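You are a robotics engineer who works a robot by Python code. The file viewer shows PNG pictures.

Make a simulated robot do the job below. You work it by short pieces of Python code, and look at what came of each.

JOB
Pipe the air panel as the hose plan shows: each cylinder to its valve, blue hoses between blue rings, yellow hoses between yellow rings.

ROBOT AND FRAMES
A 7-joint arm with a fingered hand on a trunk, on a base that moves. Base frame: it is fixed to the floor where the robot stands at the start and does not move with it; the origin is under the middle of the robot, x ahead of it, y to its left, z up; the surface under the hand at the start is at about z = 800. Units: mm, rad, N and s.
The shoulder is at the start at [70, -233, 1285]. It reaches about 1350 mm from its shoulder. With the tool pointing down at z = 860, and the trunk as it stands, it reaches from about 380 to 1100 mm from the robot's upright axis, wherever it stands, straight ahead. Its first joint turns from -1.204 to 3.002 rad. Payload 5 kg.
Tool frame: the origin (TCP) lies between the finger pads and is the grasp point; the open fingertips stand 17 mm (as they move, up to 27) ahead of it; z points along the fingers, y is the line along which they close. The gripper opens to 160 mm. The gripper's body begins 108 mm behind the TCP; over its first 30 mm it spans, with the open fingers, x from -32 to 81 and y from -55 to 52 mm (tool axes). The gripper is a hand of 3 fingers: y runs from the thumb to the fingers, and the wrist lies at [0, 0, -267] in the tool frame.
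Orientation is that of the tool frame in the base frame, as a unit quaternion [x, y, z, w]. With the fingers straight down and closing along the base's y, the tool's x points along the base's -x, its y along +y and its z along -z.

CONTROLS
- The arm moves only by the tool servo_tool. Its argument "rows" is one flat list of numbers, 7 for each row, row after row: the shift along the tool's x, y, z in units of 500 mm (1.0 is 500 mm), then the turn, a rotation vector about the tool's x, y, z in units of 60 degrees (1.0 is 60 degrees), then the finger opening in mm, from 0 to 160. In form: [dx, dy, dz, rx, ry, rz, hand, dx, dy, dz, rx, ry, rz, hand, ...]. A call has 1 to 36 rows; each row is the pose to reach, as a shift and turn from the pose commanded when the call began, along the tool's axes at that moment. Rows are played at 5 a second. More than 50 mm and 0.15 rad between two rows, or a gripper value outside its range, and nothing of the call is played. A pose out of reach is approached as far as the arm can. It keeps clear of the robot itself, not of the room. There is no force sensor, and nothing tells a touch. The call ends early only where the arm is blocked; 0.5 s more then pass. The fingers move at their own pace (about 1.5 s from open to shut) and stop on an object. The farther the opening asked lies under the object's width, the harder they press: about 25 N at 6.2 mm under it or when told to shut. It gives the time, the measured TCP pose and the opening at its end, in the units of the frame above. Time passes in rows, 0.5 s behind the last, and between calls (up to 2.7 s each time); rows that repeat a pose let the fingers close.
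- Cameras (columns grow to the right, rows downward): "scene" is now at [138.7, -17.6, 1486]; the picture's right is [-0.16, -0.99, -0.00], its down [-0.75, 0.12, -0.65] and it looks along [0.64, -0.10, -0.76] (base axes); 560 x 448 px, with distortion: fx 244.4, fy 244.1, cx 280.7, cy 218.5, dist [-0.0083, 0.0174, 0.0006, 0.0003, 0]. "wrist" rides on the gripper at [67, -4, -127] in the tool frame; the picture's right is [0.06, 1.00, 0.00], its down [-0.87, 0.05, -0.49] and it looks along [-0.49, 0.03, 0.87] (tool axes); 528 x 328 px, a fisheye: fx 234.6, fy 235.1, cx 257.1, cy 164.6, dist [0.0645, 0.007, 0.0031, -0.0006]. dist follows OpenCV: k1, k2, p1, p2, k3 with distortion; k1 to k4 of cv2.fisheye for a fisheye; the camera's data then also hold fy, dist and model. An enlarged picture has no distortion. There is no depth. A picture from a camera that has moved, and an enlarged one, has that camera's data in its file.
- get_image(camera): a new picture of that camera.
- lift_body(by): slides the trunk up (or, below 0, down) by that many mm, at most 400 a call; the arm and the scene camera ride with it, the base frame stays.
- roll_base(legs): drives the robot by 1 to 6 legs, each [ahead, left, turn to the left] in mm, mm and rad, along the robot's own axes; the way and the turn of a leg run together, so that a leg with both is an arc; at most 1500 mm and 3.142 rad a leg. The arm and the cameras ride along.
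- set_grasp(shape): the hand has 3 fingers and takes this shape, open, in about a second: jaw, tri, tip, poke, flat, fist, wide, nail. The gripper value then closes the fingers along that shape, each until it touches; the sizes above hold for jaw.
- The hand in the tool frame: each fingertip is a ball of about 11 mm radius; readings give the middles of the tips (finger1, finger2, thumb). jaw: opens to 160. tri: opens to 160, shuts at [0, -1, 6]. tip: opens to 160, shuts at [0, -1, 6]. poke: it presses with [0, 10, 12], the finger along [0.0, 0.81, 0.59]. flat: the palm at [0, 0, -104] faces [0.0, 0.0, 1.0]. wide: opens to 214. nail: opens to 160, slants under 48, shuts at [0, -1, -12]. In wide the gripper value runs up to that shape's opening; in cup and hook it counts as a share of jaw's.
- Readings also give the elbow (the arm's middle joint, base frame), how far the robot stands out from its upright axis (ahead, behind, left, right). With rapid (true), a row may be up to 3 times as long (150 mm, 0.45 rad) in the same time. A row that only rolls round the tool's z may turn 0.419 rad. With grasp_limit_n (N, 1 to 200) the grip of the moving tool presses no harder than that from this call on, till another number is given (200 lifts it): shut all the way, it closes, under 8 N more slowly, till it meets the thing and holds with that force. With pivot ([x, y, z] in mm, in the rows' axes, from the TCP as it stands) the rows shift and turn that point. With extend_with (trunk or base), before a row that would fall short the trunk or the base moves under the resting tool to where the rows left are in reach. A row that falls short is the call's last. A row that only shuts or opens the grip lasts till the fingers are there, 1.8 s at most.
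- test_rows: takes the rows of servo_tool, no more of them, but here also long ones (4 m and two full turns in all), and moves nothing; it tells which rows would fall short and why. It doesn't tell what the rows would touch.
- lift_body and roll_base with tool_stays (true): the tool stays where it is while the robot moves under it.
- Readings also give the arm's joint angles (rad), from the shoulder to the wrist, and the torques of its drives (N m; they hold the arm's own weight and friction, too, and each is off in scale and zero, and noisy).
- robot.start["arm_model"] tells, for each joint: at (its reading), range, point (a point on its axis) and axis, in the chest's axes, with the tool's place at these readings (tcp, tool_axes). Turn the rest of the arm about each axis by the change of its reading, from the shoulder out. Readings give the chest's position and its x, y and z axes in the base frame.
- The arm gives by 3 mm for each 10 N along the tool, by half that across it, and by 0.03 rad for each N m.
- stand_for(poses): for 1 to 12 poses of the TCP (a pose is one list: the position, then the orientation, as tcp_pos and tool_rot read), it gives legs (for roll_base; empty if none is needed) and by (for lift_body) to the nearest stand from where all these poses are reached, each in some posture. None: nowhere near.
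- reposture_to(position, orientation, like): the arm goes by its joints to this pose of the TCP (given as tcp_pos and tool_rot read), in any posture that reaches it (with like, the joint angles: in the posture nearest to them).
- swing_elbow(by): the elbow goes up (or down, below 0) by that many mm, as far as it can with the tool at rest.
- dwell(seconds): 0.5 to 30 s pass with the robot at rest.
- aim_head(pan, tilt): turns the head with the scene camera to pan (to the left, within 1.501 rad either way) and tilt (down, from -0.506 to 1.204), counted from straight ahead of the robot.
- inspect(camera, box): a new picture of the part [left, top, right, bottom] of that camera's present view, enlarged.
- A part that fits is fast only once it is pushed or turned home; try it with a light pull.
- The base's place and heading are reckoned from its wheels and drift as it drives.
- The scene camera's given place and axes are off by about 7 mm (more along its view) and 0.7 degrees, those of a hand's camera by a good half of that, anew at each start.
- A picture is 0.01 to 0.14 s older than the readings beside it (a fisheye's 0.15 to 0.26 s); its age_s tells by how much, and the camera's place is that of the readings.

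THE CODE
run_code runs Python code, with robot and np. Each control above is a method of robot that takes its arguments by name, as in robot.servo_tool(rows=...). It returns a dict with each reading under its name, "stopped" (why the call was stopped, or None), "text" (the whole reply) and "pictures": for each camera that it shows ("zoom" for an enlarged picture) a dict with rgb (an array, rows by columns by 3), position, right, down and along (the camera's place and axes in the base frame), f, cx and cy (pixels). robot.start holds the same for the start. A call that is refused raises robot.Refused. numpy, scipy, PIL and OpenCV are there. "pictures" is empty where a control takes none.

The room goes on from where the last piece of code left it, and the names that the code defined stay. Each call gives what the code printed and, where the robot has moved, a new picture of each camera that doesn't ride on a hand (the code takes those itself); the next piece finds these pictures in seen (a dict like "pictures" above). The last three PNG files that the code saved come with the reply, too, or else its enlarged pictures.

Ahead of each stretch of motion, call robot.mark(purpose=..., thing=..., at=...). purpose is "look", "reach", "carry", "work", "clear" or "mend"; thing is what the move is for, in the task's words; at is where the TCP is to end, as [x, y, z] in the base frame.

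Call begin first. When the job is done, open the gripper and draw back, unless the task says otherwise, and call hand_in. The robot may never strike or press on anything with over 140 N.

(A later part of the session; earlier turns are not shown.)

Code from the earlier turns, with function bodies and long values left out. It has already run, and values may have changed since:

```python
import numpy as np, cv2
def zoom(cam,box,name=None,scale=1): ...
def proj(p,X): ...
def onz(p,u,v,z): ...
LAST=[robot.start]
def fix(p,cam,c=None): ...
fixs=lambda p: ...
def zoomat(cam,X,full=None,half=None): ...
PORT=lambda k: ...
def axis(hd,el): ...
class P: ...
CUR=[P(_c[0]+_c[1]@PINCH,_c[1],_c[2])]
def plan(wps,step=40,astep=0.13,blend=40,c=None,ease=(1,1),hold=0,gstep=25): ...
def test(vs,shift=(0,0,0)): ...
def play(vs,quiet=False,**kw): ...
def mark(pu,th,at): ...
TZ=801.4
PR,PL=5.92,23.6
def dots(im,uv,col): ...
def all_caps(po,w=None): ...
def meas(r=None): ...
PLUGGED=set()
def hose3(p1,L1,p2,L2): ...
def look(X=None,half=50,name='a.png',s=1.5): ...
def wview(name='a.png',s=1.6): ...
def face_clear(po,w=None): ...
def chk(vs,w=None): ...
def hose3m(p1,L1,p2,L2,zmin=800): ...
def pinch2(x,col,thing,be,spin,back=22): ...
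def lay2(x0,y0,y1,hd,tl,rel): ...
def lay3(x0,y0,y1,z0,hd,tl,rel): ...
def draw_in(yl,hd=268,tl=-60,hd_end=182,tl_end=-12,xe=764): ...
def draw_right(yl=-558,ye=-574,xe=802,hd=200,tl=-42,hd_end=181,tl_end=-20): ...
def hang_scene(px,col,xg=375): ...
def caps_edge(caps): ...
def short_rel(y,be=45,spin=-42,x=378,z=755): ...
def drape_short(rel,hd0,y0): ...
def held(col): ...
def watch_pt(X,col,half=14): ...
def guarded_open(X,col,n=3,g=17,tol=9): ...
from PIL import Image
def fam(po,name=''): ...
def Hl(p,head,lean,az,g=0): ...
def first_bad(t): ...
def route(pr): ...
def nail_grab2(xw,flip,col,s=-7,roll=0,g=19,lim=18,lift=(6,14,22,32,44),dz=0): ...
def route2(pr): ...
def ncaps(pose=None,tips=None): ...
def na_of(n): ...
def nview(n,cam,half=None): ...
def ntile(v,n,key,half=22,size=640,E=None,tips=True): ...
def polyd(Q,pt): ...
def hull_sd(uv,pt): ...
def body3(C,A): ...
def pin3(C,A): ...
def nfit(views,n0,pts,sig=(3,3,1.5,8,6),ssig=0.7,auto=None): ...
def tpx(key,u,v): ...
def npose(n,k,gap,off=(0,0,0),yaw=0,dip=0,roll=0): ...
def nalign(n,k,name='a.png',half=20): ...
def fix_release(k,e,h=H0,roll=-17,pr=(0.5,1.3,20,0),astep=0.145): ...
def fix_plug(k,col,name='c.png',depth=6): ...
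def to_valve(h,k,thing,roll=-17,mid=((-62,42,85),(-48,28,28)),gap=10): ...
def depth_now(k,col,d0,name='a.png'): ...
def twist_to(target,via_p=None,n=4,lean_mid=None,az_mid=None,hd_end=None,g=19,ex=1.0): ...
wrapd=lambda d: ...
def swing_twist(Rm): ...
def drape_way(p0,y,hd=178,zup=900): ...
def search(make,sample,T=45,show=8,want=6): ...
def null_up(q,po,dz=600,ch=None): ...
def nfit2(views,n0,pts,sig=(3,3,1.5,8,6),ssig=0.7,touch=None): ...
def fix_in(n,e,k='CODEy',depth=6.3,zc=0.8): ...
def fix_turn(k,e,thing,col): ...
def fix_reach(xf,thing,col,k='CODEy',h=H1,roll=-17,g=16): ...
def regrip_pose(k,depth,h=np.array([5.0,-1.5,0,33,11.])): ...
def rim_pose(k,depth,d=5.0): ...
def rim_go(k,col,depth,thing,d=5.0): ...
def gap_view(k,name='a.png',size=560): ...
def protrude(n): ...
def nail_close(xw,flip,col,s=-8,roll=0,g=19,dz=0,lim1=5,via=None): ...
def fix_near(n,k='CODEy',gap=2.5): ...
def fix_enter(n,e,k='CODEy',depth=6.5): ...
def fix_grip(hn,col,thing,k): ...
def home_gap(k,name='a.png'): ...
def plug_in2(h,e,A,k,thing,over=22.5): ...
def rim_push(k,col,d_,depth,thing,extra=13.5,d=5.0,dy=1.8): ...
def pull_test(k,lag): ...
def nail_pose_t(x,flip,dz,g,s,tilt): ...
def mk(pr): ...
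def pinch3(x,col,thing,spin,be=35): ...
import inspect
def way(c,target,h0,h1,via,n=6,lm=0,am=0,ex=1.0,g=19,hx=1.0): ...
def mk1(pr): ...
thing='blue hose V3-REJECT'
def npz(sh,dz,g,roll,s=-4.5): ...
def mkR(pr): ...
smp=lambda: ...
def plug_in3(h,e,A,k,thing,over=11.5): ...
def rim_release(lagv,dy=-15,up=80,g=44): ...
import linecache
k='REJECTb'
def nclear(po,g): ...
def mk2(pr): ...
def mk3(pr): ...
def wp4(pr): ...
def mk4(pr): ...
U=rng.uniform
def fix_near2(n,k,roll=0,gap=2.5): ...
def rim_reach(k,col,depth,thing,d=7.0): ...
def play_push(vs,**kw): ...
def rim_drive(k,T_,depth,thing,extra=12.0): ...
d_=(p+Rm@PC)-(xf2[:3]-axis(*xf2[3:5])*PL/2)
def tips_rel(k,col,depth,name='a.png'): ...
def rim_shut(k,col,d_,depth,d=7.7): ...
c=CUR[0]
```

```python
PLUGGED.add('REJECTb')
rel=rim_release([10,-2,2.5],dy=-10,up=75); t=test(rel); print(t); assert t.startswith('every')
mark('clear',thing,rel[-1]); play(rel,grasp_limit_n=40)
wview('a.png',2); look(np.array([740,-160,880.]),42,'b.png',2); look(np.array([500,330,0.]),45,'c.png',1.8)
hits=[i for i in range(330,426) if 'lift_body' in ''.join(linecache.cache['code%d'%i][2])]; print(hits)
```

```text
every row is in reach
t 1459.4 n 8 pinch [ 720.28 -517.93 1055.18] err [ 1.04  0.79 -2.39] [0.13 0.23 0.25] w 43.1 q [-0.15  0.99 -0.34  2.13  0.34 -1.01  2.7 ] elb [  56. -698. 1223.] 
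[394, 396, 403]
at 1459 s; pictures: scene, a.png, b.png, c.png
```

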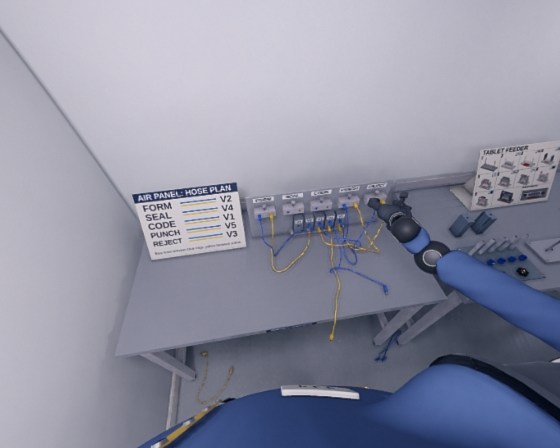

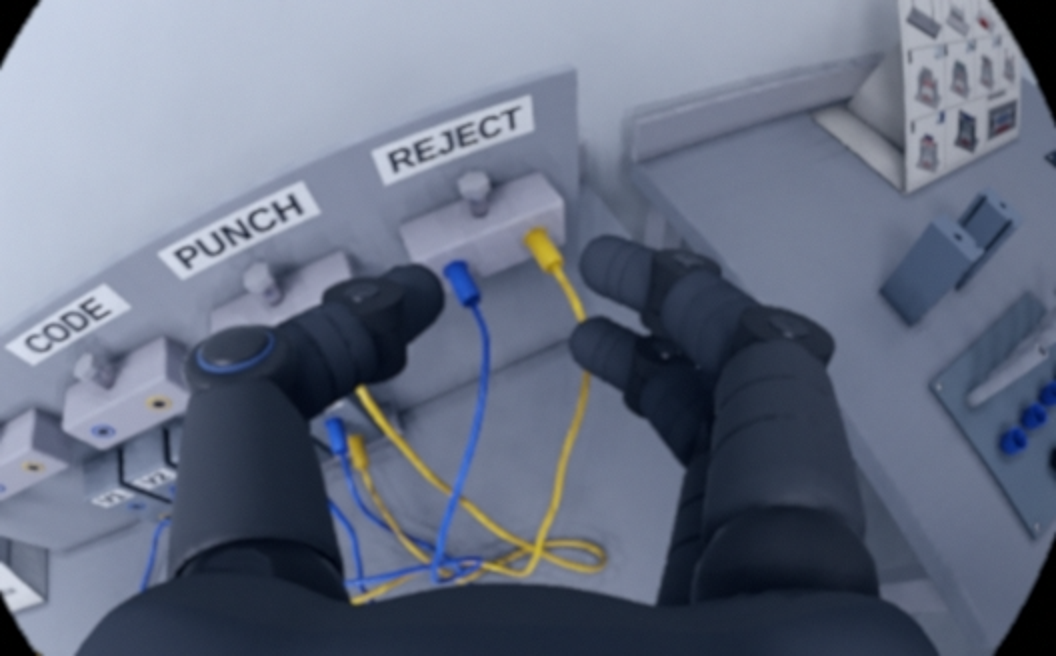

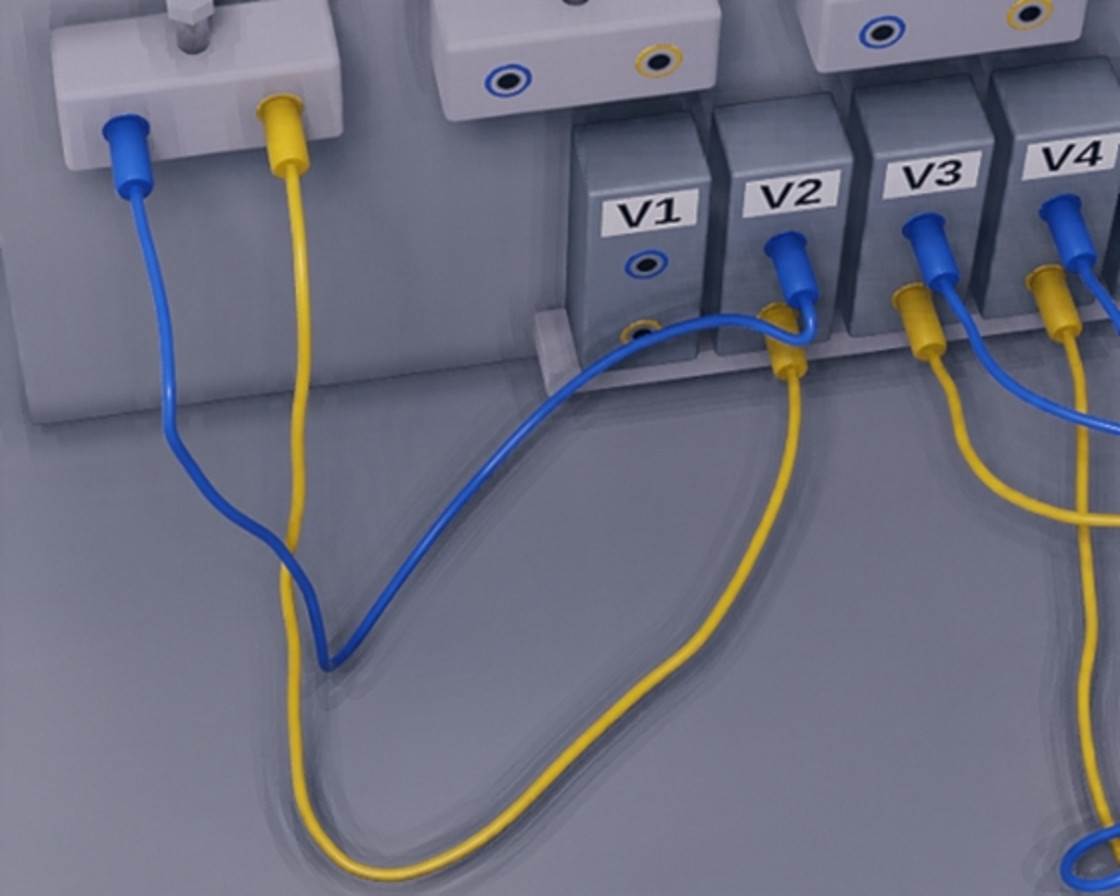

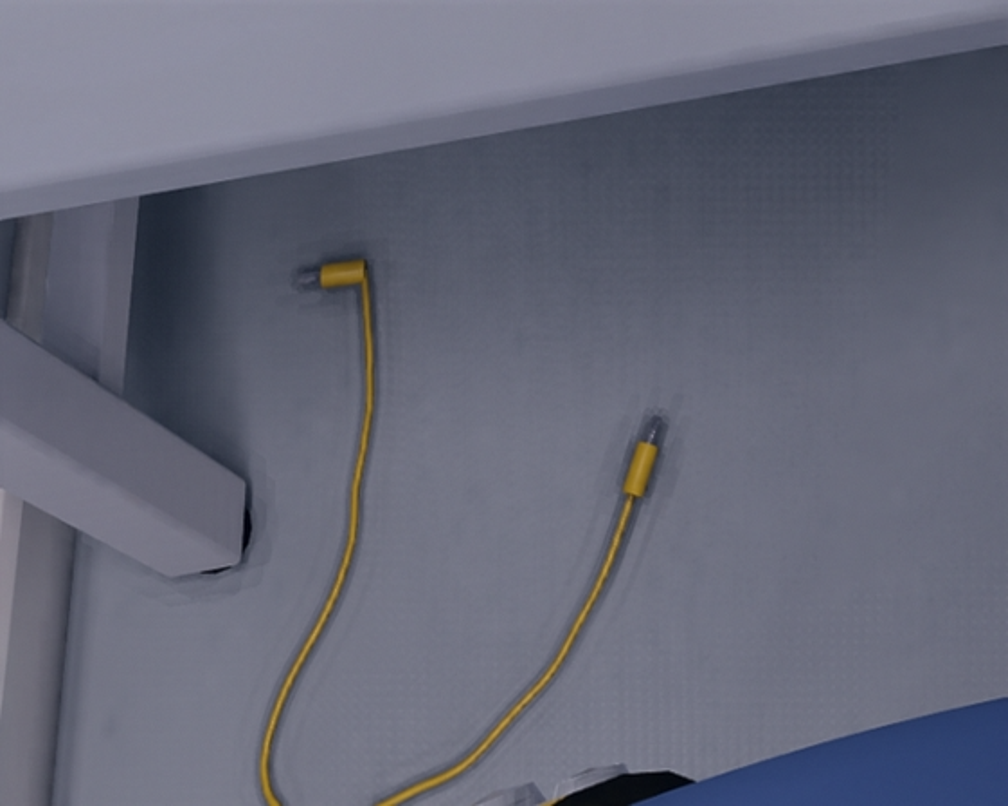

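```python
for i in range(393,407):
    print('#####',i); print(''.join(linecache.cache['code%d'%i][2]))
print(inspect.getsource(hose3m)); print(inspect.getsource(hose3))
look(np.array([400,-680,0.]),45,'c.png',1.8)
```

```text
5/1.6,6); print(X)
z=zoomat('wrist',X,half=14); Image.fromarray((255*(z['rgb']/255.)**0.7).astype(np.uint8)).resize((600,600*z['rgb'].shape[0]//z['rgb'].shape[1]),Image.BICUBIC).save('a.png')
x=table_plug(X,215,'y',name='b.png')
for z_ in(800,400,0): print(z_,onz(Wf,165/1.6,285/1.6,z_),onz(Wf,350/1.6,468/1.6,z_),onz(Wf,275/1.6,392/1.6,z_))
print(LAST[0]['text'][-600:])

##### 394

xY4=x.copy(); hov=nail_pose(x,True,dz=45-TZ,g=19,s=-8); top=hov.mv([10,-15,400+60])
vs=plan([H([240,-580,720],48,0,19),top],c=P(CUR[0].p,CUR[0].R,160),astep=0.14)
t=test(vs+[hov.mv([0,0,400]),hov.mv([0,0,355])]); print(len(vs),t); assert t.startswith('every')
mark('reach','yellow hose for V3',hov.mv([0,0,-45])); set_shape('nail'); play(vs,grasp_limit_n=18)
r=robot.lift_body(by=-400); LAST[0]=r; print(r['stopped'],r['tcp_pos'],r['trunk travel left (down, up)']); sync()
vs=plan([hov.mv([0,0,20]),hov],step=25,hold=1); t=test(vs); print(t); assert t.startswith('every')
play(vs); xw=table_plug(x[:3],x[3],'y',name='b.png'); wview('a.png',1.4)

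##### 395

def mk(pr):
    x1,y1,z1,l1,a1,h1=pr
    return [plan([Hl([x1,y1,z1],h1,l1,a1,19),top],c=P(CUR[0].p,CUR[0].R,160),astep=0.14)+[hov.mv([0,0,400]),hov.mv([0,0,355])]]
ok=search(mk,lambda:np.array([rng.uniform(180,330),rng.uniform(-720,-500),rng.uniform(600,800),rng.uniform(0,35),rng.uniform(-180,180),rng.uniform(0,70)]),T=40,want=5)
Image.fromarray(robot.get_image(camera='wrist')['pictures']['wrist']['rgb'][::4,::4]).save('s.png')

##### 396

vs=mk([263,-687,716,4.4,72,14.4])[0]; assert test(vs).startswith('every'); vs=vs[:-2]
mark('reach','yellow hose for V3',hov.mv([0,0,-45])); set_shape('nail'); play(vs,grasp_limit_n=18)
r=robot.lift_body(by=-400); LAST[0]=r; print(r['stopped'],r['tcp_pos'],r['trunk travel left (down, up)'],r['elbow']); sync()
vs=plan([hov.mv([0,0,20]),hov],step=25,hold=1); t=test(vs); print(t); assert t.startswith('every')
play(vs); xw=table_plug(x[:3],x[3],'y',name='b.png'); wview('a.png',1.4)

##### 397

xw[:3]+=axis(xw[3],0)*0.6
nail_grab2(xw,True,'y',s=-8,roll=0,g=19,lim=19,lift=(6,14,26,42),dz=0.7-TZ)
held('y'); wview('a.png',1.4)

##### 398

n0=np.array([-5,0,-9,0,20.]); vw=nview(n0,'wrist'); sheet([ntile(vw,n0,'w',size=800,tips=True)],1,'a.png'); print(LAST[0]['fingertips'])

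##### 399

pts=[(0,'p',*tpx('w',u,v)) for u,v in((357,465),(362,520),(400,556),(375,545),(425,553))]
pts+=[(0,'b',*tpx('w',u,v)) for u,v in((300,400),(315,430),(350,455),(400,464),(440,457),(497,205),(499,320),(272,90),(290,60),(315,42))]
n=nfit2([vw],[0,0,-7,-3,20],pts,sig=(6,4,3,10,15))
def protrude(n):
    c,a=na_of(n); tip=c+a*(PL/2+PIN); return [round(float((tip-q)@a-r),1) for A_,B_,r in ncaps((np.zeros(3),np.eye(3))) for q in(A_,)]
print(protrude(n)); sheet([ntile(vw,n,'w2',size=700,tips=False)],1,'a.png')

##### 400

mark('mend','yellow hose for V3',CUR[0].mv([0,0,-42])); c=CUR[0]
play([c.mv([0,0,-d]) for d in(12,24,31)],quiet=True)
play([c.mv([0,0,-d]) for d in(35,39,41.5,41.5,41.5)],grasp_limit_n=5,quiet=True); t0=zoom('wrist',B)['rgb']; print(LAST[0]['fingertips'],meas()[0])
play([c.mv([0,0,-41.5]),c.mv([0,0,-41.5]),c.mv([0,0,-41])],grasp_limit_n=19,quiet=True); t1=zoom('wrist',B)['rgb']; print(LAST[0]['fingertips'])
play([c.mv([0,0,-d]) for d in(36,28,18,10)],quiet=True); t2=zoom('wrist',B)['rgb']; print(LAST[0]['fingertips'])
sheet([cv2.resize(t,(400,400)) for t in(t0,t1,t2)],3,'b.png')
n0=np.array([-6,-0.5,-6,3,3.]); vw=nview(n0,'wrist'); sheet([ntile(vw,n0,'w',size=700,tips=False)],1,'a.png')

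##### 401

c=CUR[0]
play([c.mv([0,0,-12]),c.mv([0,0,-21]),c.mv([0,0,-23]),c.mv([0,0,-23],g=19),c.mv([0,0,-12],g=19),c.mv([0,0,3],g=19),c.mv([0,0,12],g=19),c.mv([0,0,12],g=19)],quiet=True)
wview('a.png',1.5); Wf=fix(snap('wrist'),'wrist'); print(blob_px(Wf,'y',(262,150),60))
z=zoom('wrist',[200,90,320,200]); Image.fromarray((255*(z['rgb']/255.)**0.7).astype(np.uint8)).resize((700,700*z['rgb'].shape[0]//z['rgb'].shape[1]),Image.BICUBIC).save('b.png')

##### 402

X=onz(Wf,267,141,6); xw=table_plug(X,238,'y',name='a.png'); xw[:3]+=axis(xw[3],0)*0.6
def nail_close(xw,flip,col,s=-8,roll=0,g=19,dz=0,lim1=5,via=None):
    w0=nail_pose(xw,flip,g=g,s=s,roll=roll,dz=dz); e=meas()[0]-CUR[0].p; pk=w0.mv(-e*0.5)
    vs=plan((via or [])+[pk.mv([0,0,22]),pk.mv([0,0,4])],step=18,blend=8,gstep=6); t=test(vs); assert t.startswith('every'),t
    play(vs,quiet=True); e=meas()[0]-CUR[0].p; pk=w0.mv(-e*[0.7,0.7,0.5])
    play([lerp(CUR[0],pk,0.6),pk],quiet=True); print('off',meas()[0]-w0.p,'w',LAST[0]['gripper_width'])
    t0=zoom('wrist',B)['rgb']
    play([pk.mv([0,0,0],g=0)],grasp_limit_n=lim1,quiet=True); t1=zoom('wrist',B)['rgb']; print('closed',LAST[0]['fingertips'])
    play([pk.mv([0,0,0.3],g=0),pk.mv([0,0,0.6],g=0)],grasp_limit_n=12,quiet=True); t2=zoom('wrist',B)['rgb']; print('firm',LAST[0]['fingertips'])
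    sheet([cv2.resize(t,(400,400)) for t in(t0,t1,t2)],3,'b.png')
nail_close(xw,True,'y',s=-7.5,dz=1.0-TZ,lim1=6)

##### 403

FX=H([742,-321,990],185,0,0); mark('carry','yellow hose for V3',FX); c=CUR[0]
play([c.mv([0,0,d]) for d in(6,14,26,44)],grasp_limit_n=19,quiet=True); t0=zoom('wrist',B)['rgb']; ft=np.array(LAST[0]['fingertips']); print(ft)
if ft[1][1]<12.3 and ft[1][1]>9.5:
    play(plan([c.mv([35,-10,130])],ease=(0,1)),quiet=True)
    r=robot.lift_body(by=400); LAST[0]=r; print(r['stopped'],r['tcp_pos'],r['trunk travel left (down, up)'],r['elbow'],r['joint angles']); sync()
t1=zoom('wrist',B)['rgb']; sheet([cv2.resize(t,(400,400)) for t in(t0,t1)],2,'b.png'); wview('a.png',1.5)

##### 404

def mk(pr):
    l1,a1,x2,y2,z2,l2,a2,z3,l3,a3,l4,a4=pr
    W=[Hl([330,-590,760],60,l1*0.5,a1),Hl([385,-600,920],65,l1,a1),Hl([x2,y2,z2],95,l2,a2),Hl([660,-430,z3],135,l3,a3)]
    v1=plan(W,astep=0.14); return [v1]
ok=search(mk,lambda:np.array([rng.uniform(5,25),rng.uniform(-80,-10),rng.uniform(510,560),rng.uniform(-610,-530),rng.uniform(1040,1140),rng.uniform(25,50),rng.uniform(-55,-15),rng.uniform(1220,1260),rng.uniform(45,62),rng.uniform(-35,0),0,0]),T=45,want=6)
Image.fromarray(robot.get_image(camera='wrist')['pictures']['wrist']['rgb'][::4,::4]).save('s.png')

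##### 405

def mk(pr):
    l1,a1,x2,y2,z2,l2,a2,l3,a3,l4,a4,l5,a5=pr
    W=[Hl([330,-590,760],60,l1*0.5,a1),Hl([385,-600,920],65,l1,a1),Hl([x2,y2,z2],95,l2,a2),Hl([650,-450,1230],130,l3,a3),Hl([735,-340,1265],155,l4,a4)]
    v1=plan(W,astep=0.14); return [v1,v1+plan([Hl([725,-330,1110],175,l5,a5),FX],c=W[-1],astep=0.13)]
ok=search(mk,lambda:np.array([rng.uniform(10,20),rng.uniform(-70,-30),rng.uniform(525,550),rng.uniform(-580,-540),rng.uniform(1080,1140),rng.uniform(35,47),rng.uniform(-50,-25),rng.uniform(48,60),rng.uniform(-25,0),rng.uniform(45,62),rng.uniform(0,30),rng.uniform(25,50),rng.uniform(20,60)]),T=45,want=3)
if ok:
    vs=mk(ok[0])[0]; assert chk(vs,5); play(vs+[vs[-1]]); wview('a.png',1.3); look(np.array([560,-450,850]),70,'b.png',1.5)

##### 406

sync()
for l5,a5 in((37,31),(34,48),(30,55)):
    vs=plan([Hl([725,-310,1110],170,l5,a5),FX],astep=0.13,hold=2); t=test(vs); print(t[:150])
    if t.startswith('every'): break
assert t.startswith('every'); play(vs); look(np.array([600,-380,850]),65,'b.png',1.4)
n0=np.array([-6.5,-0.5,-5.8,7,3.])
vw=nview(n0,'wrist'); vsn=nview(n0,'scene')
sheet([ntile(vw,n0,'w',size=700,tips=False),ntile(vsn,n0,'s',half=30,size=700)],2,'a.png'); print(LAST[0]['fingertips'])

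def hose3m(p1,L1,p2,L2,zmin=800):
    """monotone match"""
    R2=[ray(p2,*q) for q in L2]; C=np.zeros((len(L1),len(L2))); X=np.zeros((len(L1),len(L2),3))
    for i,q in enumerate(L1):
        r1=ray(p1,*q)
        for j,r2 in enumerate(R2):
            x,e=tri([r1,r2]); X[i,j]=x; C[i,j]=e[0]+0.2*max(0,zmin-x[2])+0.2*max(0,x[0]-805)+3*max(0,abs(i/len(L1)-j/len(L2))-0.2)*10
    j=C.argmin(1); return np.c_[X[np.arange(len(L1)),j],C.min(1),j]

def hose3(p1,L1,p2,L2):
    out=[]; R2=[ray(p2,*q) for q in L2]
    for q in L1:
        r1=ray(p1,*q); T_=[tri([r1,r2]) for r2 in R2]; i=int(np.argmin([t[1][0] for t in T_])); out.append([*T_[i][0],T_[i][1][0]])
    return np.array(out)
at 1459 s; pictures: c.png
```

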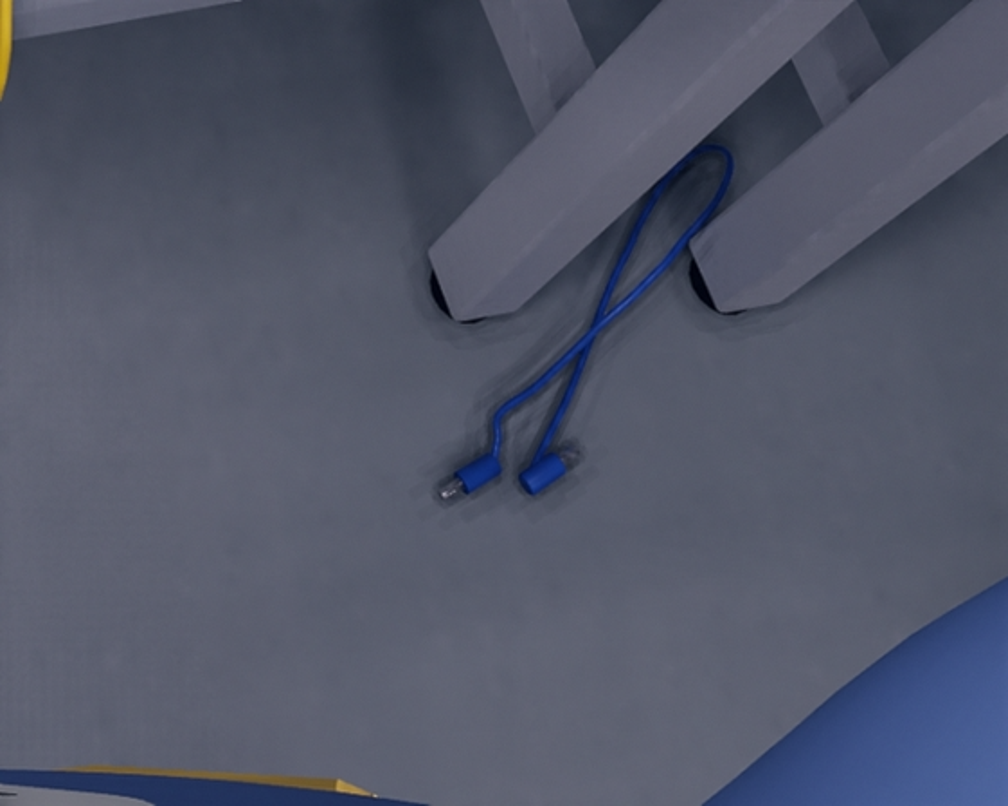

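```python
zw=fix(zoom('wrist',[45,225,125,305]),'wrist'); Image.fromarray((255*(zw['rgb']/255.)**0.7).astype(np.uint8)).resize((zw['rgb'].shape[1]*2,zw['rgb'].shape[0]*2),Image.BICUBIC).save('a.png'); print(zw['rgb'].shape)
zs=fixs(zoomat('scene',np.array([740,-160,880.]),half=42))
Ls=np.array([(808,305),(808,335),(790,338),(750,323),(720,320),(680,327),(640,343),(600,368),(560,398),(520,435),(480,480),(440,528),(400,582),(360,640),(330,665)])/2
for q in Ls: print(q*2,[np.round(onz(zs,*q,z_)) for z_ in(890,860,830)])
```

```text
(528, 528, 3)
[808. 305.] [array([ 776., -250.,  890.]), array([ 799., -258.,  860.]), array([ 822., -266.,  830.])]
[808. 335.] [array([ 764., -247.,  890.]), array([ 786., -255.,  860.]), array([ 809., -263.,  830.])]
[790. 338.] [array([ 763., -241.,  890.]), array([ 786., -249.,  860.]), array([ 808., -256.,  830.])]
[750. 323.] [array([ 772., -229.,  890.]), array([ 795., -237.,  860.]), array([ 817., -244.,  830.])]
[720. 320.] [array([ 775., -220.,  890.]), array([ 798., -227.,  860.]), array([ 820., -234.,  830.])]
[680. 327.] [array([ 774., -206.,  890.]), array([ 797., -213.,  860.]), array([ 820., -219.,  830.])]
[640. 343.] [array([ 770., -192.,  890.]), array([ 793., -198.,  860.]), array([ 815., -204.,  830.])]
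[600. 368.] [array([ 762., -177.,  890.]), array([ 785., -182.,  860.]), array([ 807., -188.,  830.])]
[560. 398.] [array([ 752., -162.,  890.]), array([ 774., -167.,  860.]), array([ 797., -171.,  830.])]
[520. 435.] [array([ 740., -146.,  890.]), array([ 762., -150.,  860.]), array([ 783., -155.,  830.])]
[480. 480.] [array([ 725., -130.,  890.]), array([ 746., -134.,  860.]), array([ 767., -138.,  830.])]
[440. 528.] [array([ 709., -115.,  890.]), array([ 729., -118.,  860.]), array([ 750., -121.,  830.])]
[400. 582.] [array([691., -99., 890.]), array([ 711., -102.,  860.]), array([ 731., -104.,  830.])]
[360. 640.] [array([672., -84., 890.]), array([691., -86., 860.]), array([711., -88., 830.])]
[330. 665.] [array([665., -73., 890.]), array([684., -75., 860.]), array([703., -77., 830.])]
at 1459 s; pictures: a.png
```

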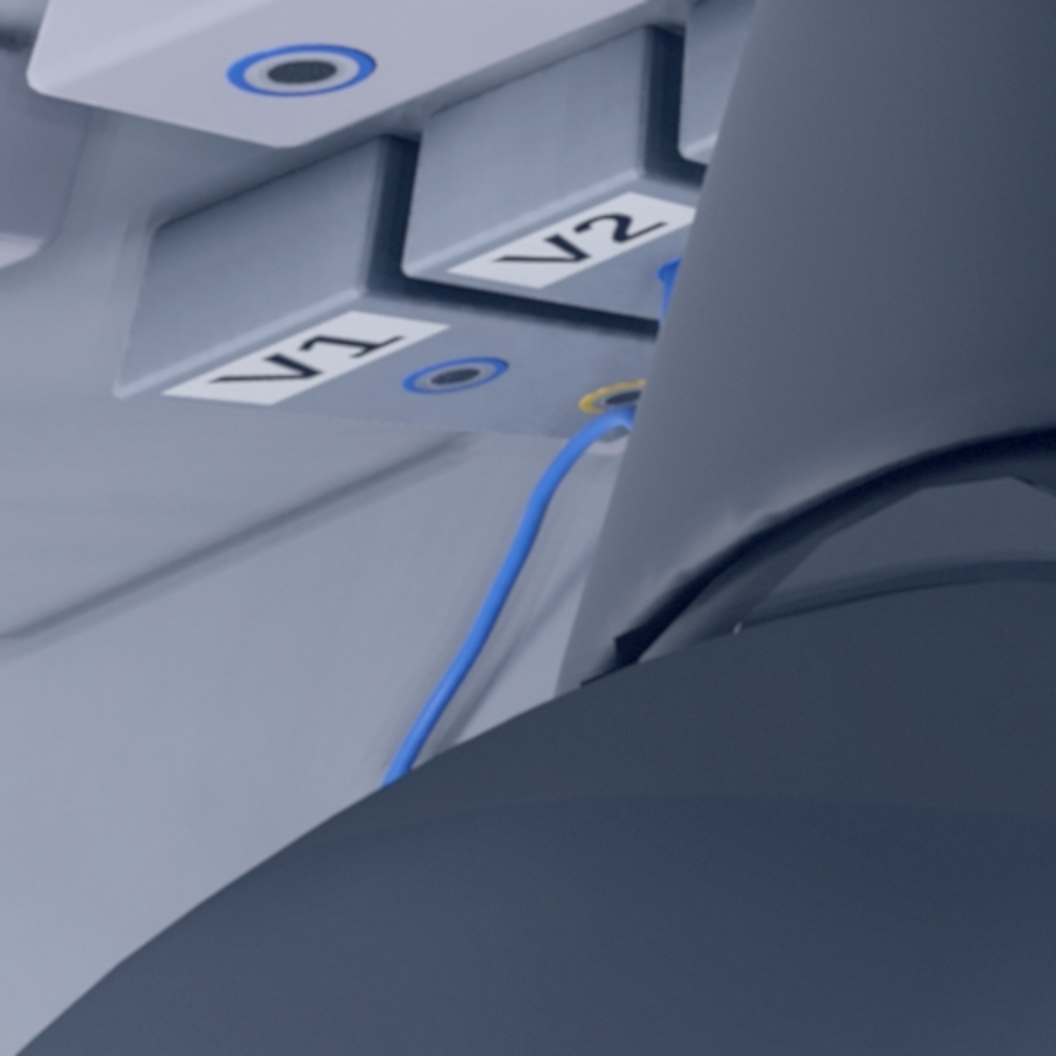

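```python
def dline(L,n=6):
    L=np.array(L,float); return np.vstack([a+(b-a)*t for a,b in zip(L[:-1],L[1:]) for t in np.arange(n)/n]+[L[-1]])
Lw=np.array([(630,416),(605,422),(580,442),(555,472),(537,505),(520,550),(498,595),(475,645),(445,692),(418,735),(395,780)])/2
print(proj(zw,np.array([PORT('V1b'),PORT('V1y'),PORT('CODEb')]))*2)
Hs=hose3(zw,Lw,zs,dline(Ls)); print(np.round(Hs,1))
Image.fromarray(zs['rgb']).save('a.png')
```

```text
[[461.74 369.19]
 [630.89 390.43]
 [313.31  65.05]]
[[ 790.3 -220.1  869.4    0. ]
 [ 793.1 -211.6  865.4    0.1]
 [ 791.5 -206.7  865.4    0. ]
 [ 793.2 -191.3  853.8    0. ]
 [ 768.9 -226.7  894.7    0.1]
 [ 753.7 -242.6  914.     0.1]
 [ 750.6 -234.3  908.6    0.2]
 [ 779.5 -145.   819.5    0.2]
 [ 773.4 -136.8  816.6    0. ]
 [ 767.7 -131.2  816.1    0.3]
 [ 762.1 -123.2  811.8    0.2]]
at 1459 s; pictures: a.png
```

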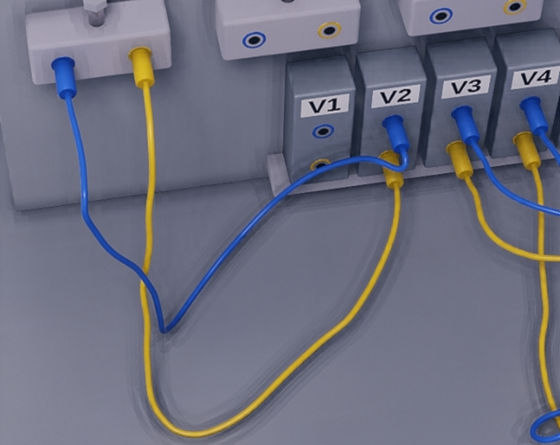

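```python
Hs=hose3(zw,Lw+[3.7,-3.5],zs,dline(Ls)[24:]); print(np.round(Hs,1))
G=np.array([772,-134,816.]); 
def gpose(X,hd,le,az,g):
    Rm=Hl(X,hd,le,az).R; return P(np.array(X,float)-Rm@np.array([0,0,5.5]),Rm,g)
gp=gpose(G,128,32,15,30); pre=gp.mv(-gp.R[:,2]*25+[-8,0,48],g=34); end=gpose([655,-238,826],135,28,0,2)
def mk5(pr):
    W=way(CUR[0],pre,-25,128,[[pr[0],-330,pr[1]]],5,pr[2],pr[3],1.0,g=34)
    return [plan(W,astep=0.145,step=44)+[gp,end,end.mv([-20,0,70])]]
ok=search(mk5,lambda:[U(620,700),U(1050,1120),U(-10,10),U(-20,20)],T=30,want=3)
print([ (np.round(a),r) for a,b,r in all_caps(gp)[:15:5]], min(min(a[2],b[2])-r for a,b,r in all_caps(gp)), face_clear(gp))
Image.fromarray(zs['rgb']).save('a.png')
```

```text
[[ 803.9 -198.6  843.3    0. ]
 [ 794.4 -211.9  864.     0.3]
 [ 790.6 -210.9  868.5    0. ]
 [ 779.1 -221.2  884.5    0.1]
 [ 793.5 -179.9  843.5    0. ]
 [ 791.  -165.7  831.3    0. ]
 [ 786.5 -155.6  825.     0.3]
 [ 780.7 -145.1  818.1    0.1]
 [ 774.6 -136.9  815.2    0.1]
 [ 768.8 -131.3  814.7    0.2]
 [ 763.1 -123.3  810.4    0.1]]
(99, (99, ''), [24], array([ 632.14, 1057.17,   -2.86,  -11.42]))
(99, (99, ''), [24], array([ 625.49, 1101.48,    9.22,    7.5 ]))
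(99, (99, ''), [24], array([ 692.59, 1110.93,    2.92,    0.9 ]))
3 tried
[(array([ 781., -107.,  825.]), 10.8), (array([ 797., -131.,  831.]), 10.8), (array([ 754., -150.,  803.]), 11.6)] 791.3991917432868 -11.417165731410932
at 1459 s; pictures: scene, a.png
```

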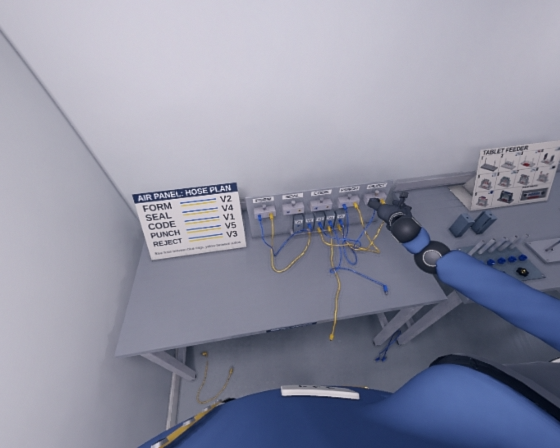

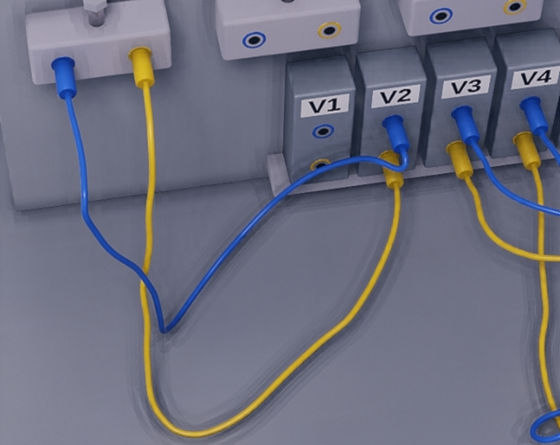

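```python
print('plate foot',onz(zs,150,195,TZ),onz(zs,30,212,TZ),'base plate',onz(zs,275,196,TZ),onz(zs,272,186,812),onz(zs,268,157,812))
BOX={'valves':([805.6,-420,801],[860,-177,936]),'seal':([805.6,-226,966],[860,-130,1008]),'form':([805.6,-106,966],[860,-9,1008]),'plate':([852,-620,801],[870,40,1090]),'foot':([800,-430,801],[860,-162,813]),'bench':([415,-710,760],[1000,520,801.4])}
def box_clear(caps,names=BOX):
    out={}
    for nm in names:
        lo,hi=map(np.array,BOX[nm]); best=1e9
        for a,b,r in caps:
            q=a+(b-a)*np.linspace(0,1,7)[:,None]; best=min(best,(np.linalg.norm(np.maximum(0,np.maximum(lo-q,q-hi)),axis=1)-r).min())
        if best<25: out[nm]=round(float(best),1)
    return out
G=np.array([779,-143,818.]); hd,le,az=122,22,15
def gz(g,X=G,zmin=815.5):
    po=gpose(X,hd,le,az,g); zt=min(c_[0][2] for c_ in all_caps(po)[:15:5]); return po.mv([0,0,max(0,zmin-zt)])
for g in(26,16,8,2): po=gz(g); print(g,[np.round(a) for a,b,r in all_caps(po)[:15:5]],box_clear(all_caps(po)))
gp=gz(26); pre=gp.mv([-14,-3,62],g=30); print(box_clear(all_caps(pre)))
ok=search(mk5,lambda:[U(620,700),U(1050,1120),U(-10,10),U(-20,20)],T=30,want=3)
Image.fromarray(zs['rgb']).save('a.png')
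```

```text
plate foot [837.33 -84.73 801.4 ] [837.23   1.96 801.4 ] base plate [ 820.79 -173.13  801.4 ] [ 822.1  -171.02  812.  ] [ 848.53 -173.16  812.  ]
26 [array([ 790., -118.,  830.]), array([ 805., -144.,  834.]), array([ 759., -156.,  816.])] {'valves': 22.4, 'plate': 22.3, 'foot': 16.8, 'bench': 2.5}
16 [array([ 786., -121.,  827.]), array([ 801., -146.,  830.]), array([ 763., -153.,  816.])] {'valves': 20.2, 'plate': 24.7, 'foot': 12.4, 'bench': 2.5}
8 [array([ 783., -123.,  824.]), array([ 798., -148.,  827.]), array([ 766., -151.,  816.])] {'valves': 18.8, 'foot': 9.0, 'bench': 2.5}
2 [array([ 781., -124.,  822.]), array([ 796., -150.,  825.]), array([ 769., -150.,  816.])] {'valves': 18.0, 'foot': 6.8, 'bench': 2.5}
{'valves': 23.0, 'seal': -7.5, 'form': 8.2}
(99, (99, ''), [23], array([ 659.63, 1096.28,    1.71,    9.51]))
(99, (99, ''), [24], array([ 648.63, 1084.65,   -3.57,  -13.12]))
(99, (99, ''), [24], array([ 646.88, 1050.01,   -5.75,   -8.41]))
3 tried
at 1459 s; pictures: scene, a.png
```

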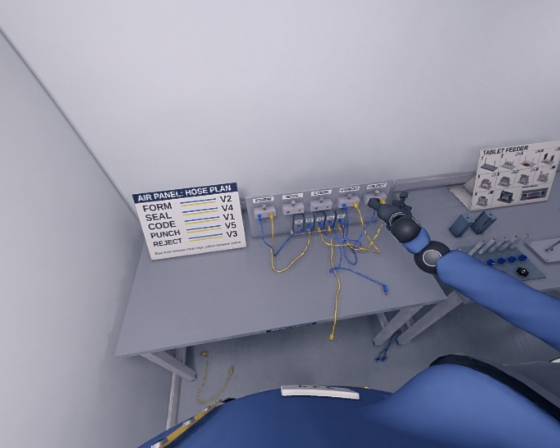

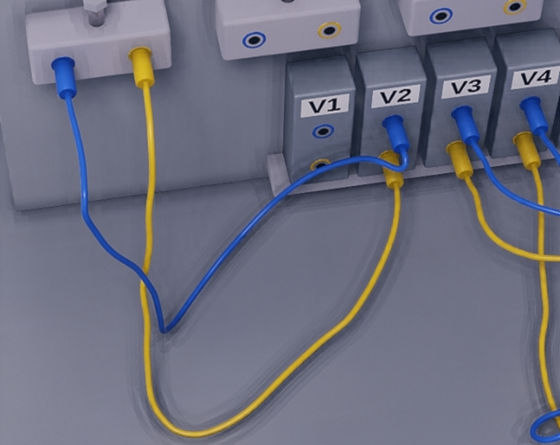

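```python
BOX['plate']=([837,-620,801],[870,20,1090]); BOX['foot']=([818,-430,801],[860,-168,813]); BOX['code']=([805.6,-346,966],[860,-250,1008]); BOX['punch']=([805.6,-466,966],[860,-370,1008])
gp=gz(24).mv([-1,0,0]); pre=gp.mv([-48,-6,66],g=28); mid=gp.mv([-13,-2,27],g=26)
vs=plan(way(CUR[0],pre,-25,122,[[645,-330,1070]],5,0,0,1.0,g=28),astep=0.145,step=44,hold=1)
v2=plan([mid,gp],c=pre,step=18,blend=15)
print(test(vs+v2+[end])); print([box_clear(all_caps(v_)) for v_ in vs[-6:]+v2])
assert chk(vs)
thing='blue hose V2-FORM, in front of V1'; mark('reach',thing,gp); play(vs,grasp_limit_n=10)
Wf=fix(wview('a.png',2),'wrist'); im=np.array(Image.open('a.png')); dots(im,proj(Wf,Hs[4:,:3])*2,(255,0,0)); Image.fromarray(im).save('a.png')
```

```text
every row is in reach
[{}, {}, {}, {}, {}, {}, {'seal': 21.5}, {'seal': 17.0}, {'valves': 24.6, 'seal': 18.5}, {'valves': 23.5, 'seal': 23.4, 'plate': 22.5}, {'valves': 22.3, 'plate': 15.2, 'bench': 16.0}, {'valves': 22.0, 'plate': 11.1, 'bench': 7.0}, {'valves': 22.0, 'plate': 9.1, 'foot': 23.5, 'bench': 2.5}]
n 22 face 24 edge 67 wrist 290 q [ 0.68  0.67 -1.    1.83 -1.25 -0.87  1.7 ] every row is in reach
t 1463.9 n 22 pinch [ 726.87 -148.4   893.71] err [-1.14  1.13 -1.3 ] [-0.08 -0.07  0.24] w 27.0 q [ 0.64  0.65 -0.94  1.84 -1.28 -0.9   1.69] elb [ 364. -552. 1178.]
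at 1464 s; pictures: scene, a.png
```

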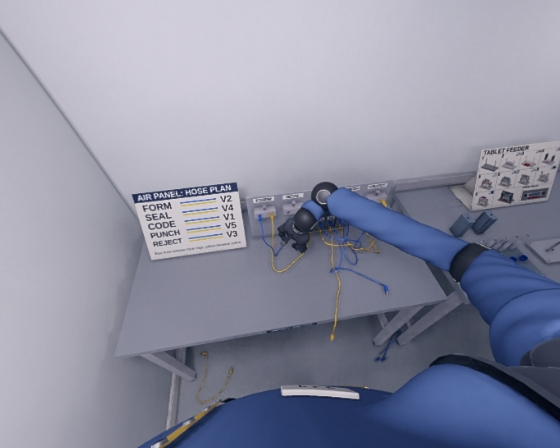

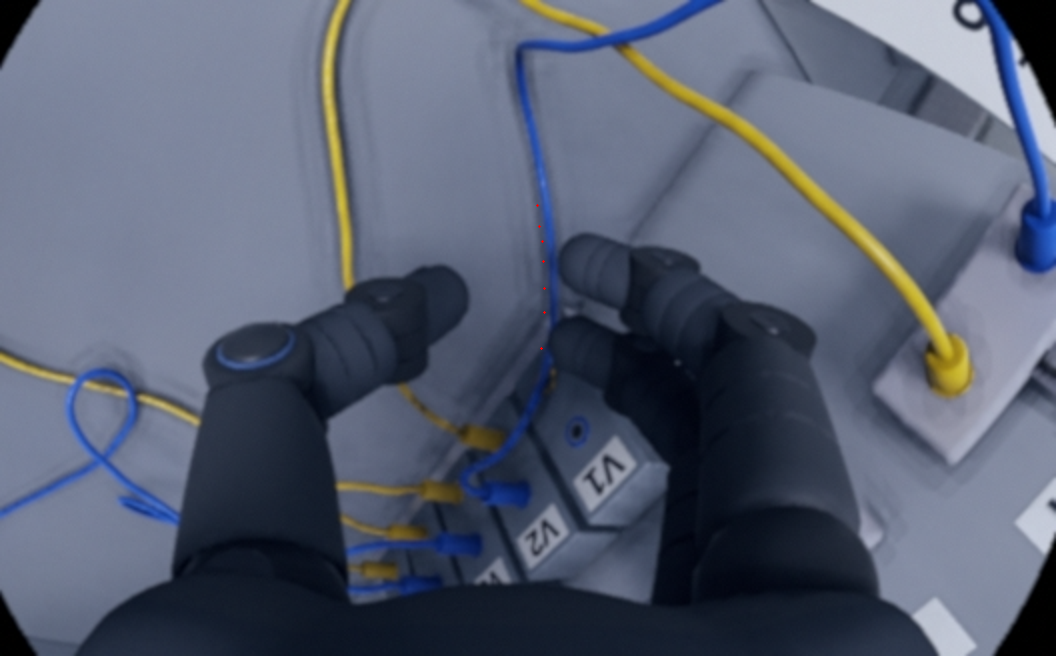

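```python
Lw2=np.array([(528,110),(536,150),(544,190),(550,230),(553,270),(554,310),(550,355),(540,390),(525,425)])/2
Hs2=hose3(Wf,Lw2,zs,dline(Ls)[18:]); print(np.round(Hs2,1))
Image.fromarray(zs['rgb']).save('a.png')
```

```text
[[ 767.3  -82.7  728.     0. ]
 [ 872.5  -99.1  569.3    0.1]
 [1107.1 -147.6  244.9    0.2]
 [1182.8 -208.9  230.1    0.6]
 [1112.3 -240.4  402.8    1.8]
 [ 745.3 -145.5  886.     2.4]
 [ 754.7 -160.8  889.6    1.9]
 [ 728.2 -155.8  924.     0.7]
 [ 770.2 -194.2  890.6    0. ]]
at 1464 s; pictures: a.png
```

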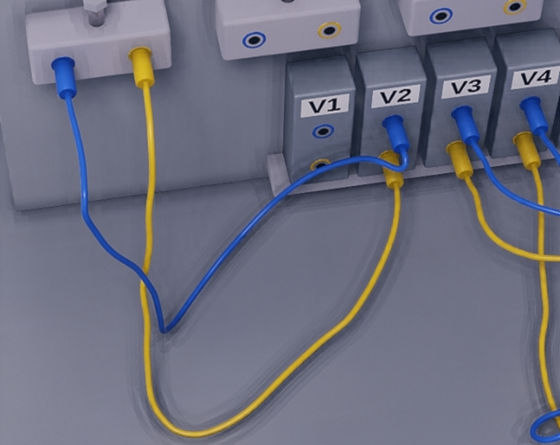

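```python
Hs3=hose3(zw,(Lw+[3.7,-3.5])[3:],Wf,dline(Lw2)); print(np.round(Hs3,1))
Image.fromarray(zs['rgb']).save('a.png')
```

```text
[[ 802.5 -176.4  836.2    0.1]
 [ 800.  -166.8  829.4    0. ]
 [ 795.7 -155.7  820.7    0. ]
 [ 790.8 -144.8  813.2    0.4]
 [ 784.3 -136.6  809.4    0.2]
 [ 777.9 -128.4  806.6    0. ]
 [ 771.8 -123.2  806.5    0.3]
 [ 765.8 -115.7  802.8    0.1]]
at 1464 s; pictures: a.png
```

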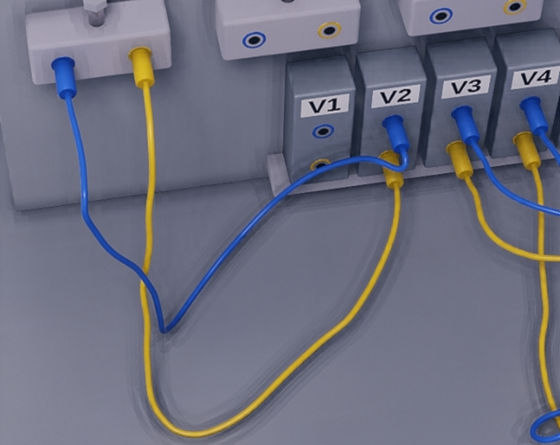

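```python
G=np.array([783,-149,817.]); e0=meas()[0]-CUR[0].p
gq=lambda g:gz(g,G,814.8).mv(-0.5*e0)
gp=gq(21); mid=gp.mv([-10,-2,27],g=24); v2=plan([mid,gp],step=18,blend=15)
print([box_clear(all_caps(v_.mv(0.5*e0))) for v_ in v2[-3:]+[gq(2)]]); assert test(v2).startswith('every')
play(v2); Image.fromarray(zoom('wrist',[197,100,317,220])['rgb']).save('b.png')
play([gq(14),gq(7),gq(2),gq(2).mv([0,0,0],g=0)],grasp_limit_n=8); print(LAST[0]['fingertips']); Image.fromarray(zoom('wrist',[197,100,317,220])['rgb']).save('c.png'); wview('a.png',1.6)
```

```text
[{'valves': 14.7, 'seal': 23.4, 'plate': 10.1, 'bench': 16.6}, {'valves': 14.9, 'plate': 6.5, 'foot': 20.4, 'bench': 6.7}, {'valves': 15.2, 'seal': 24.1, 'plate': 4.8, 'foot': 16.3, 'bench': 1.8}, {'valves': 11.1, 'seal': 24.6, 'plate': 8.1, 'foot': 13.8, 'bench': 1.8}]
t 1465.5 n 7 pinch [ 781.14 -149.76  827.59] err [-0.45  0.34 -0.83] [0.09 0.13 0.04] w 20.8 q [ 0.62  0.6  -0.96  1.64 -1.05 -0.87  1.43] elb [ 367. -528. 1164.] 
t 1467.5 n 4 pinch [ 781.23 -148.42  824.6 ] err [-0.35  1.68 -0.42] [ 0.09 -0.02  0.06] w 0.0 q [ 0.62  0.6  -0.96  1.64 -1.04 -0.87  1.42] elb [ 369. -527. 1163.] 
[[15.1, 7.9, 6.7], [-14.6, 7.6, 7.8], [0.5, -9.8, 5.9]]
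at 1468 s; pictures: scene, b.png, c.png, a.png
```

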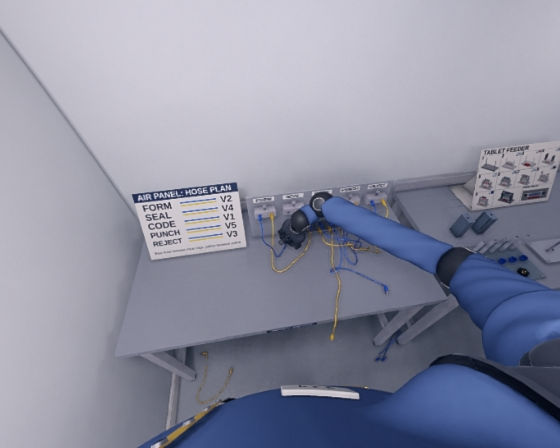

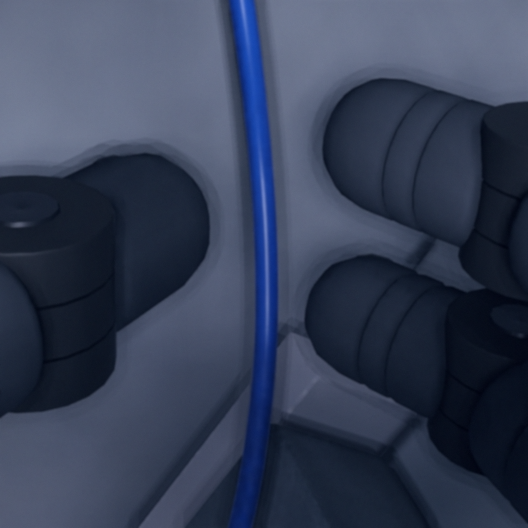

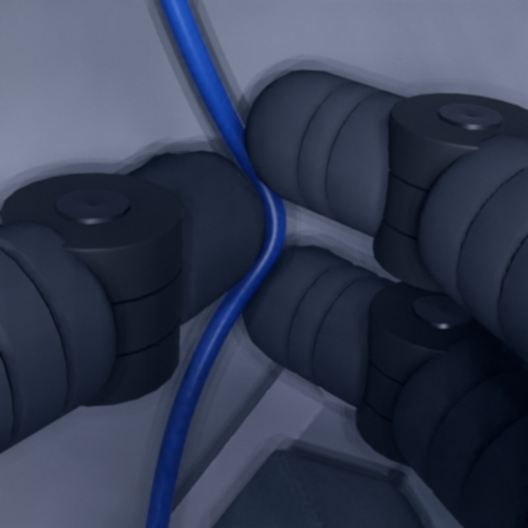

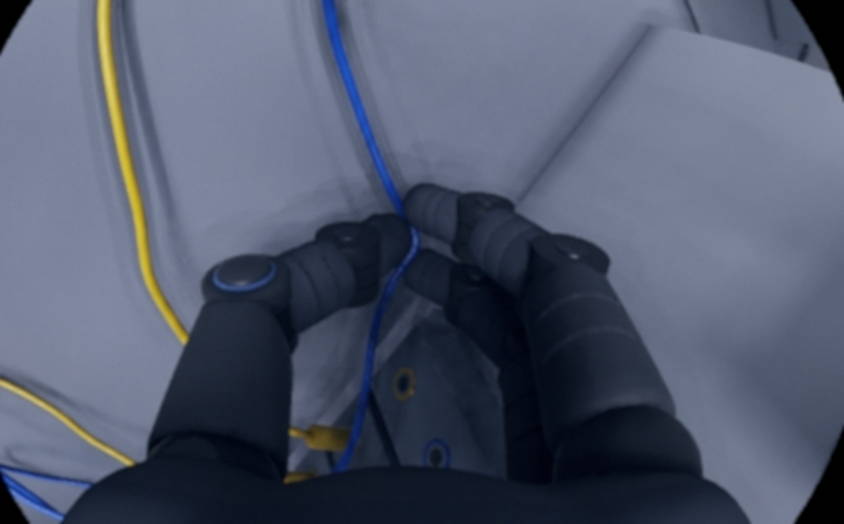

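```python
W=[gpose([738,-160,834],128,22,10,2),gpose([688,-196,840],140,22,5,2),gpose([657,-242,842],152,22,0,2)]
rel=[gpose([660,-244,834],152,22,0,2),gpose([660,-244,832],152,22,0,14),gpose([660,-243,846],152,22,0,22),gpose([655,-238,880],152,22,0,26),gpose([645,-225,925],153,22,5,26),gpose([640,-218,945],153,22,5,26)]
vs=plan(W,step=22,blend=25,gstep=30); vs=[P(v_.p,v_.R,0) for v_ in vs]; t=test(vs+rel); print(t,[box_clear(all_caps(v_)) for v_ in vs+rel[:2]]); assert t.startswith('every')
mark('work',thing,W[-1]); play(vs); wview('b.png',1.6)
mark('clear',thing,rel[-1]); play(rel); wview('a.png',1.6); look(np.array([720,-160,860.]),45,'c.png',1.8)
```

```text
every row is in reach [{'valves': 11.4, 'plate': 15.8, 'foot': 20.2, 'bench': 5.2}, {'valves': 14.8, 'bench': 10.0}, {'bench': 15.3}, {'bench': 19.0}, {'bench': 21.3}, {'bench': 23.4}, {'bench': 24.9}, {}, {}, {}, {'bench': 18.2}, {'bench': 15.8}]
t 1470.0 n 10 pinch [ 654.69 -241.17  846.28] err [-0.25  0.83 -0.82] [ 0.13  0.22 -0.24] w 0.0 q [ 0.59  0.84 -1.08  1.94 -1.09 -0.95  1.11] elb [ 309. -628. 1212.] 
t 1471.8 n 6 pinch [ 639.41 -217.09  948.44] err [ 1.46  1.09 -1.66] [ 0.16  0.08 -0.21] w 26.5 q [ 0.76  0.85 -1.13  2.11 -1.4  -0.87  1.47] elb [ 354. -634. 1260.]
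at 1472 s; pictures: scene, b.png, a.png, c.png
```

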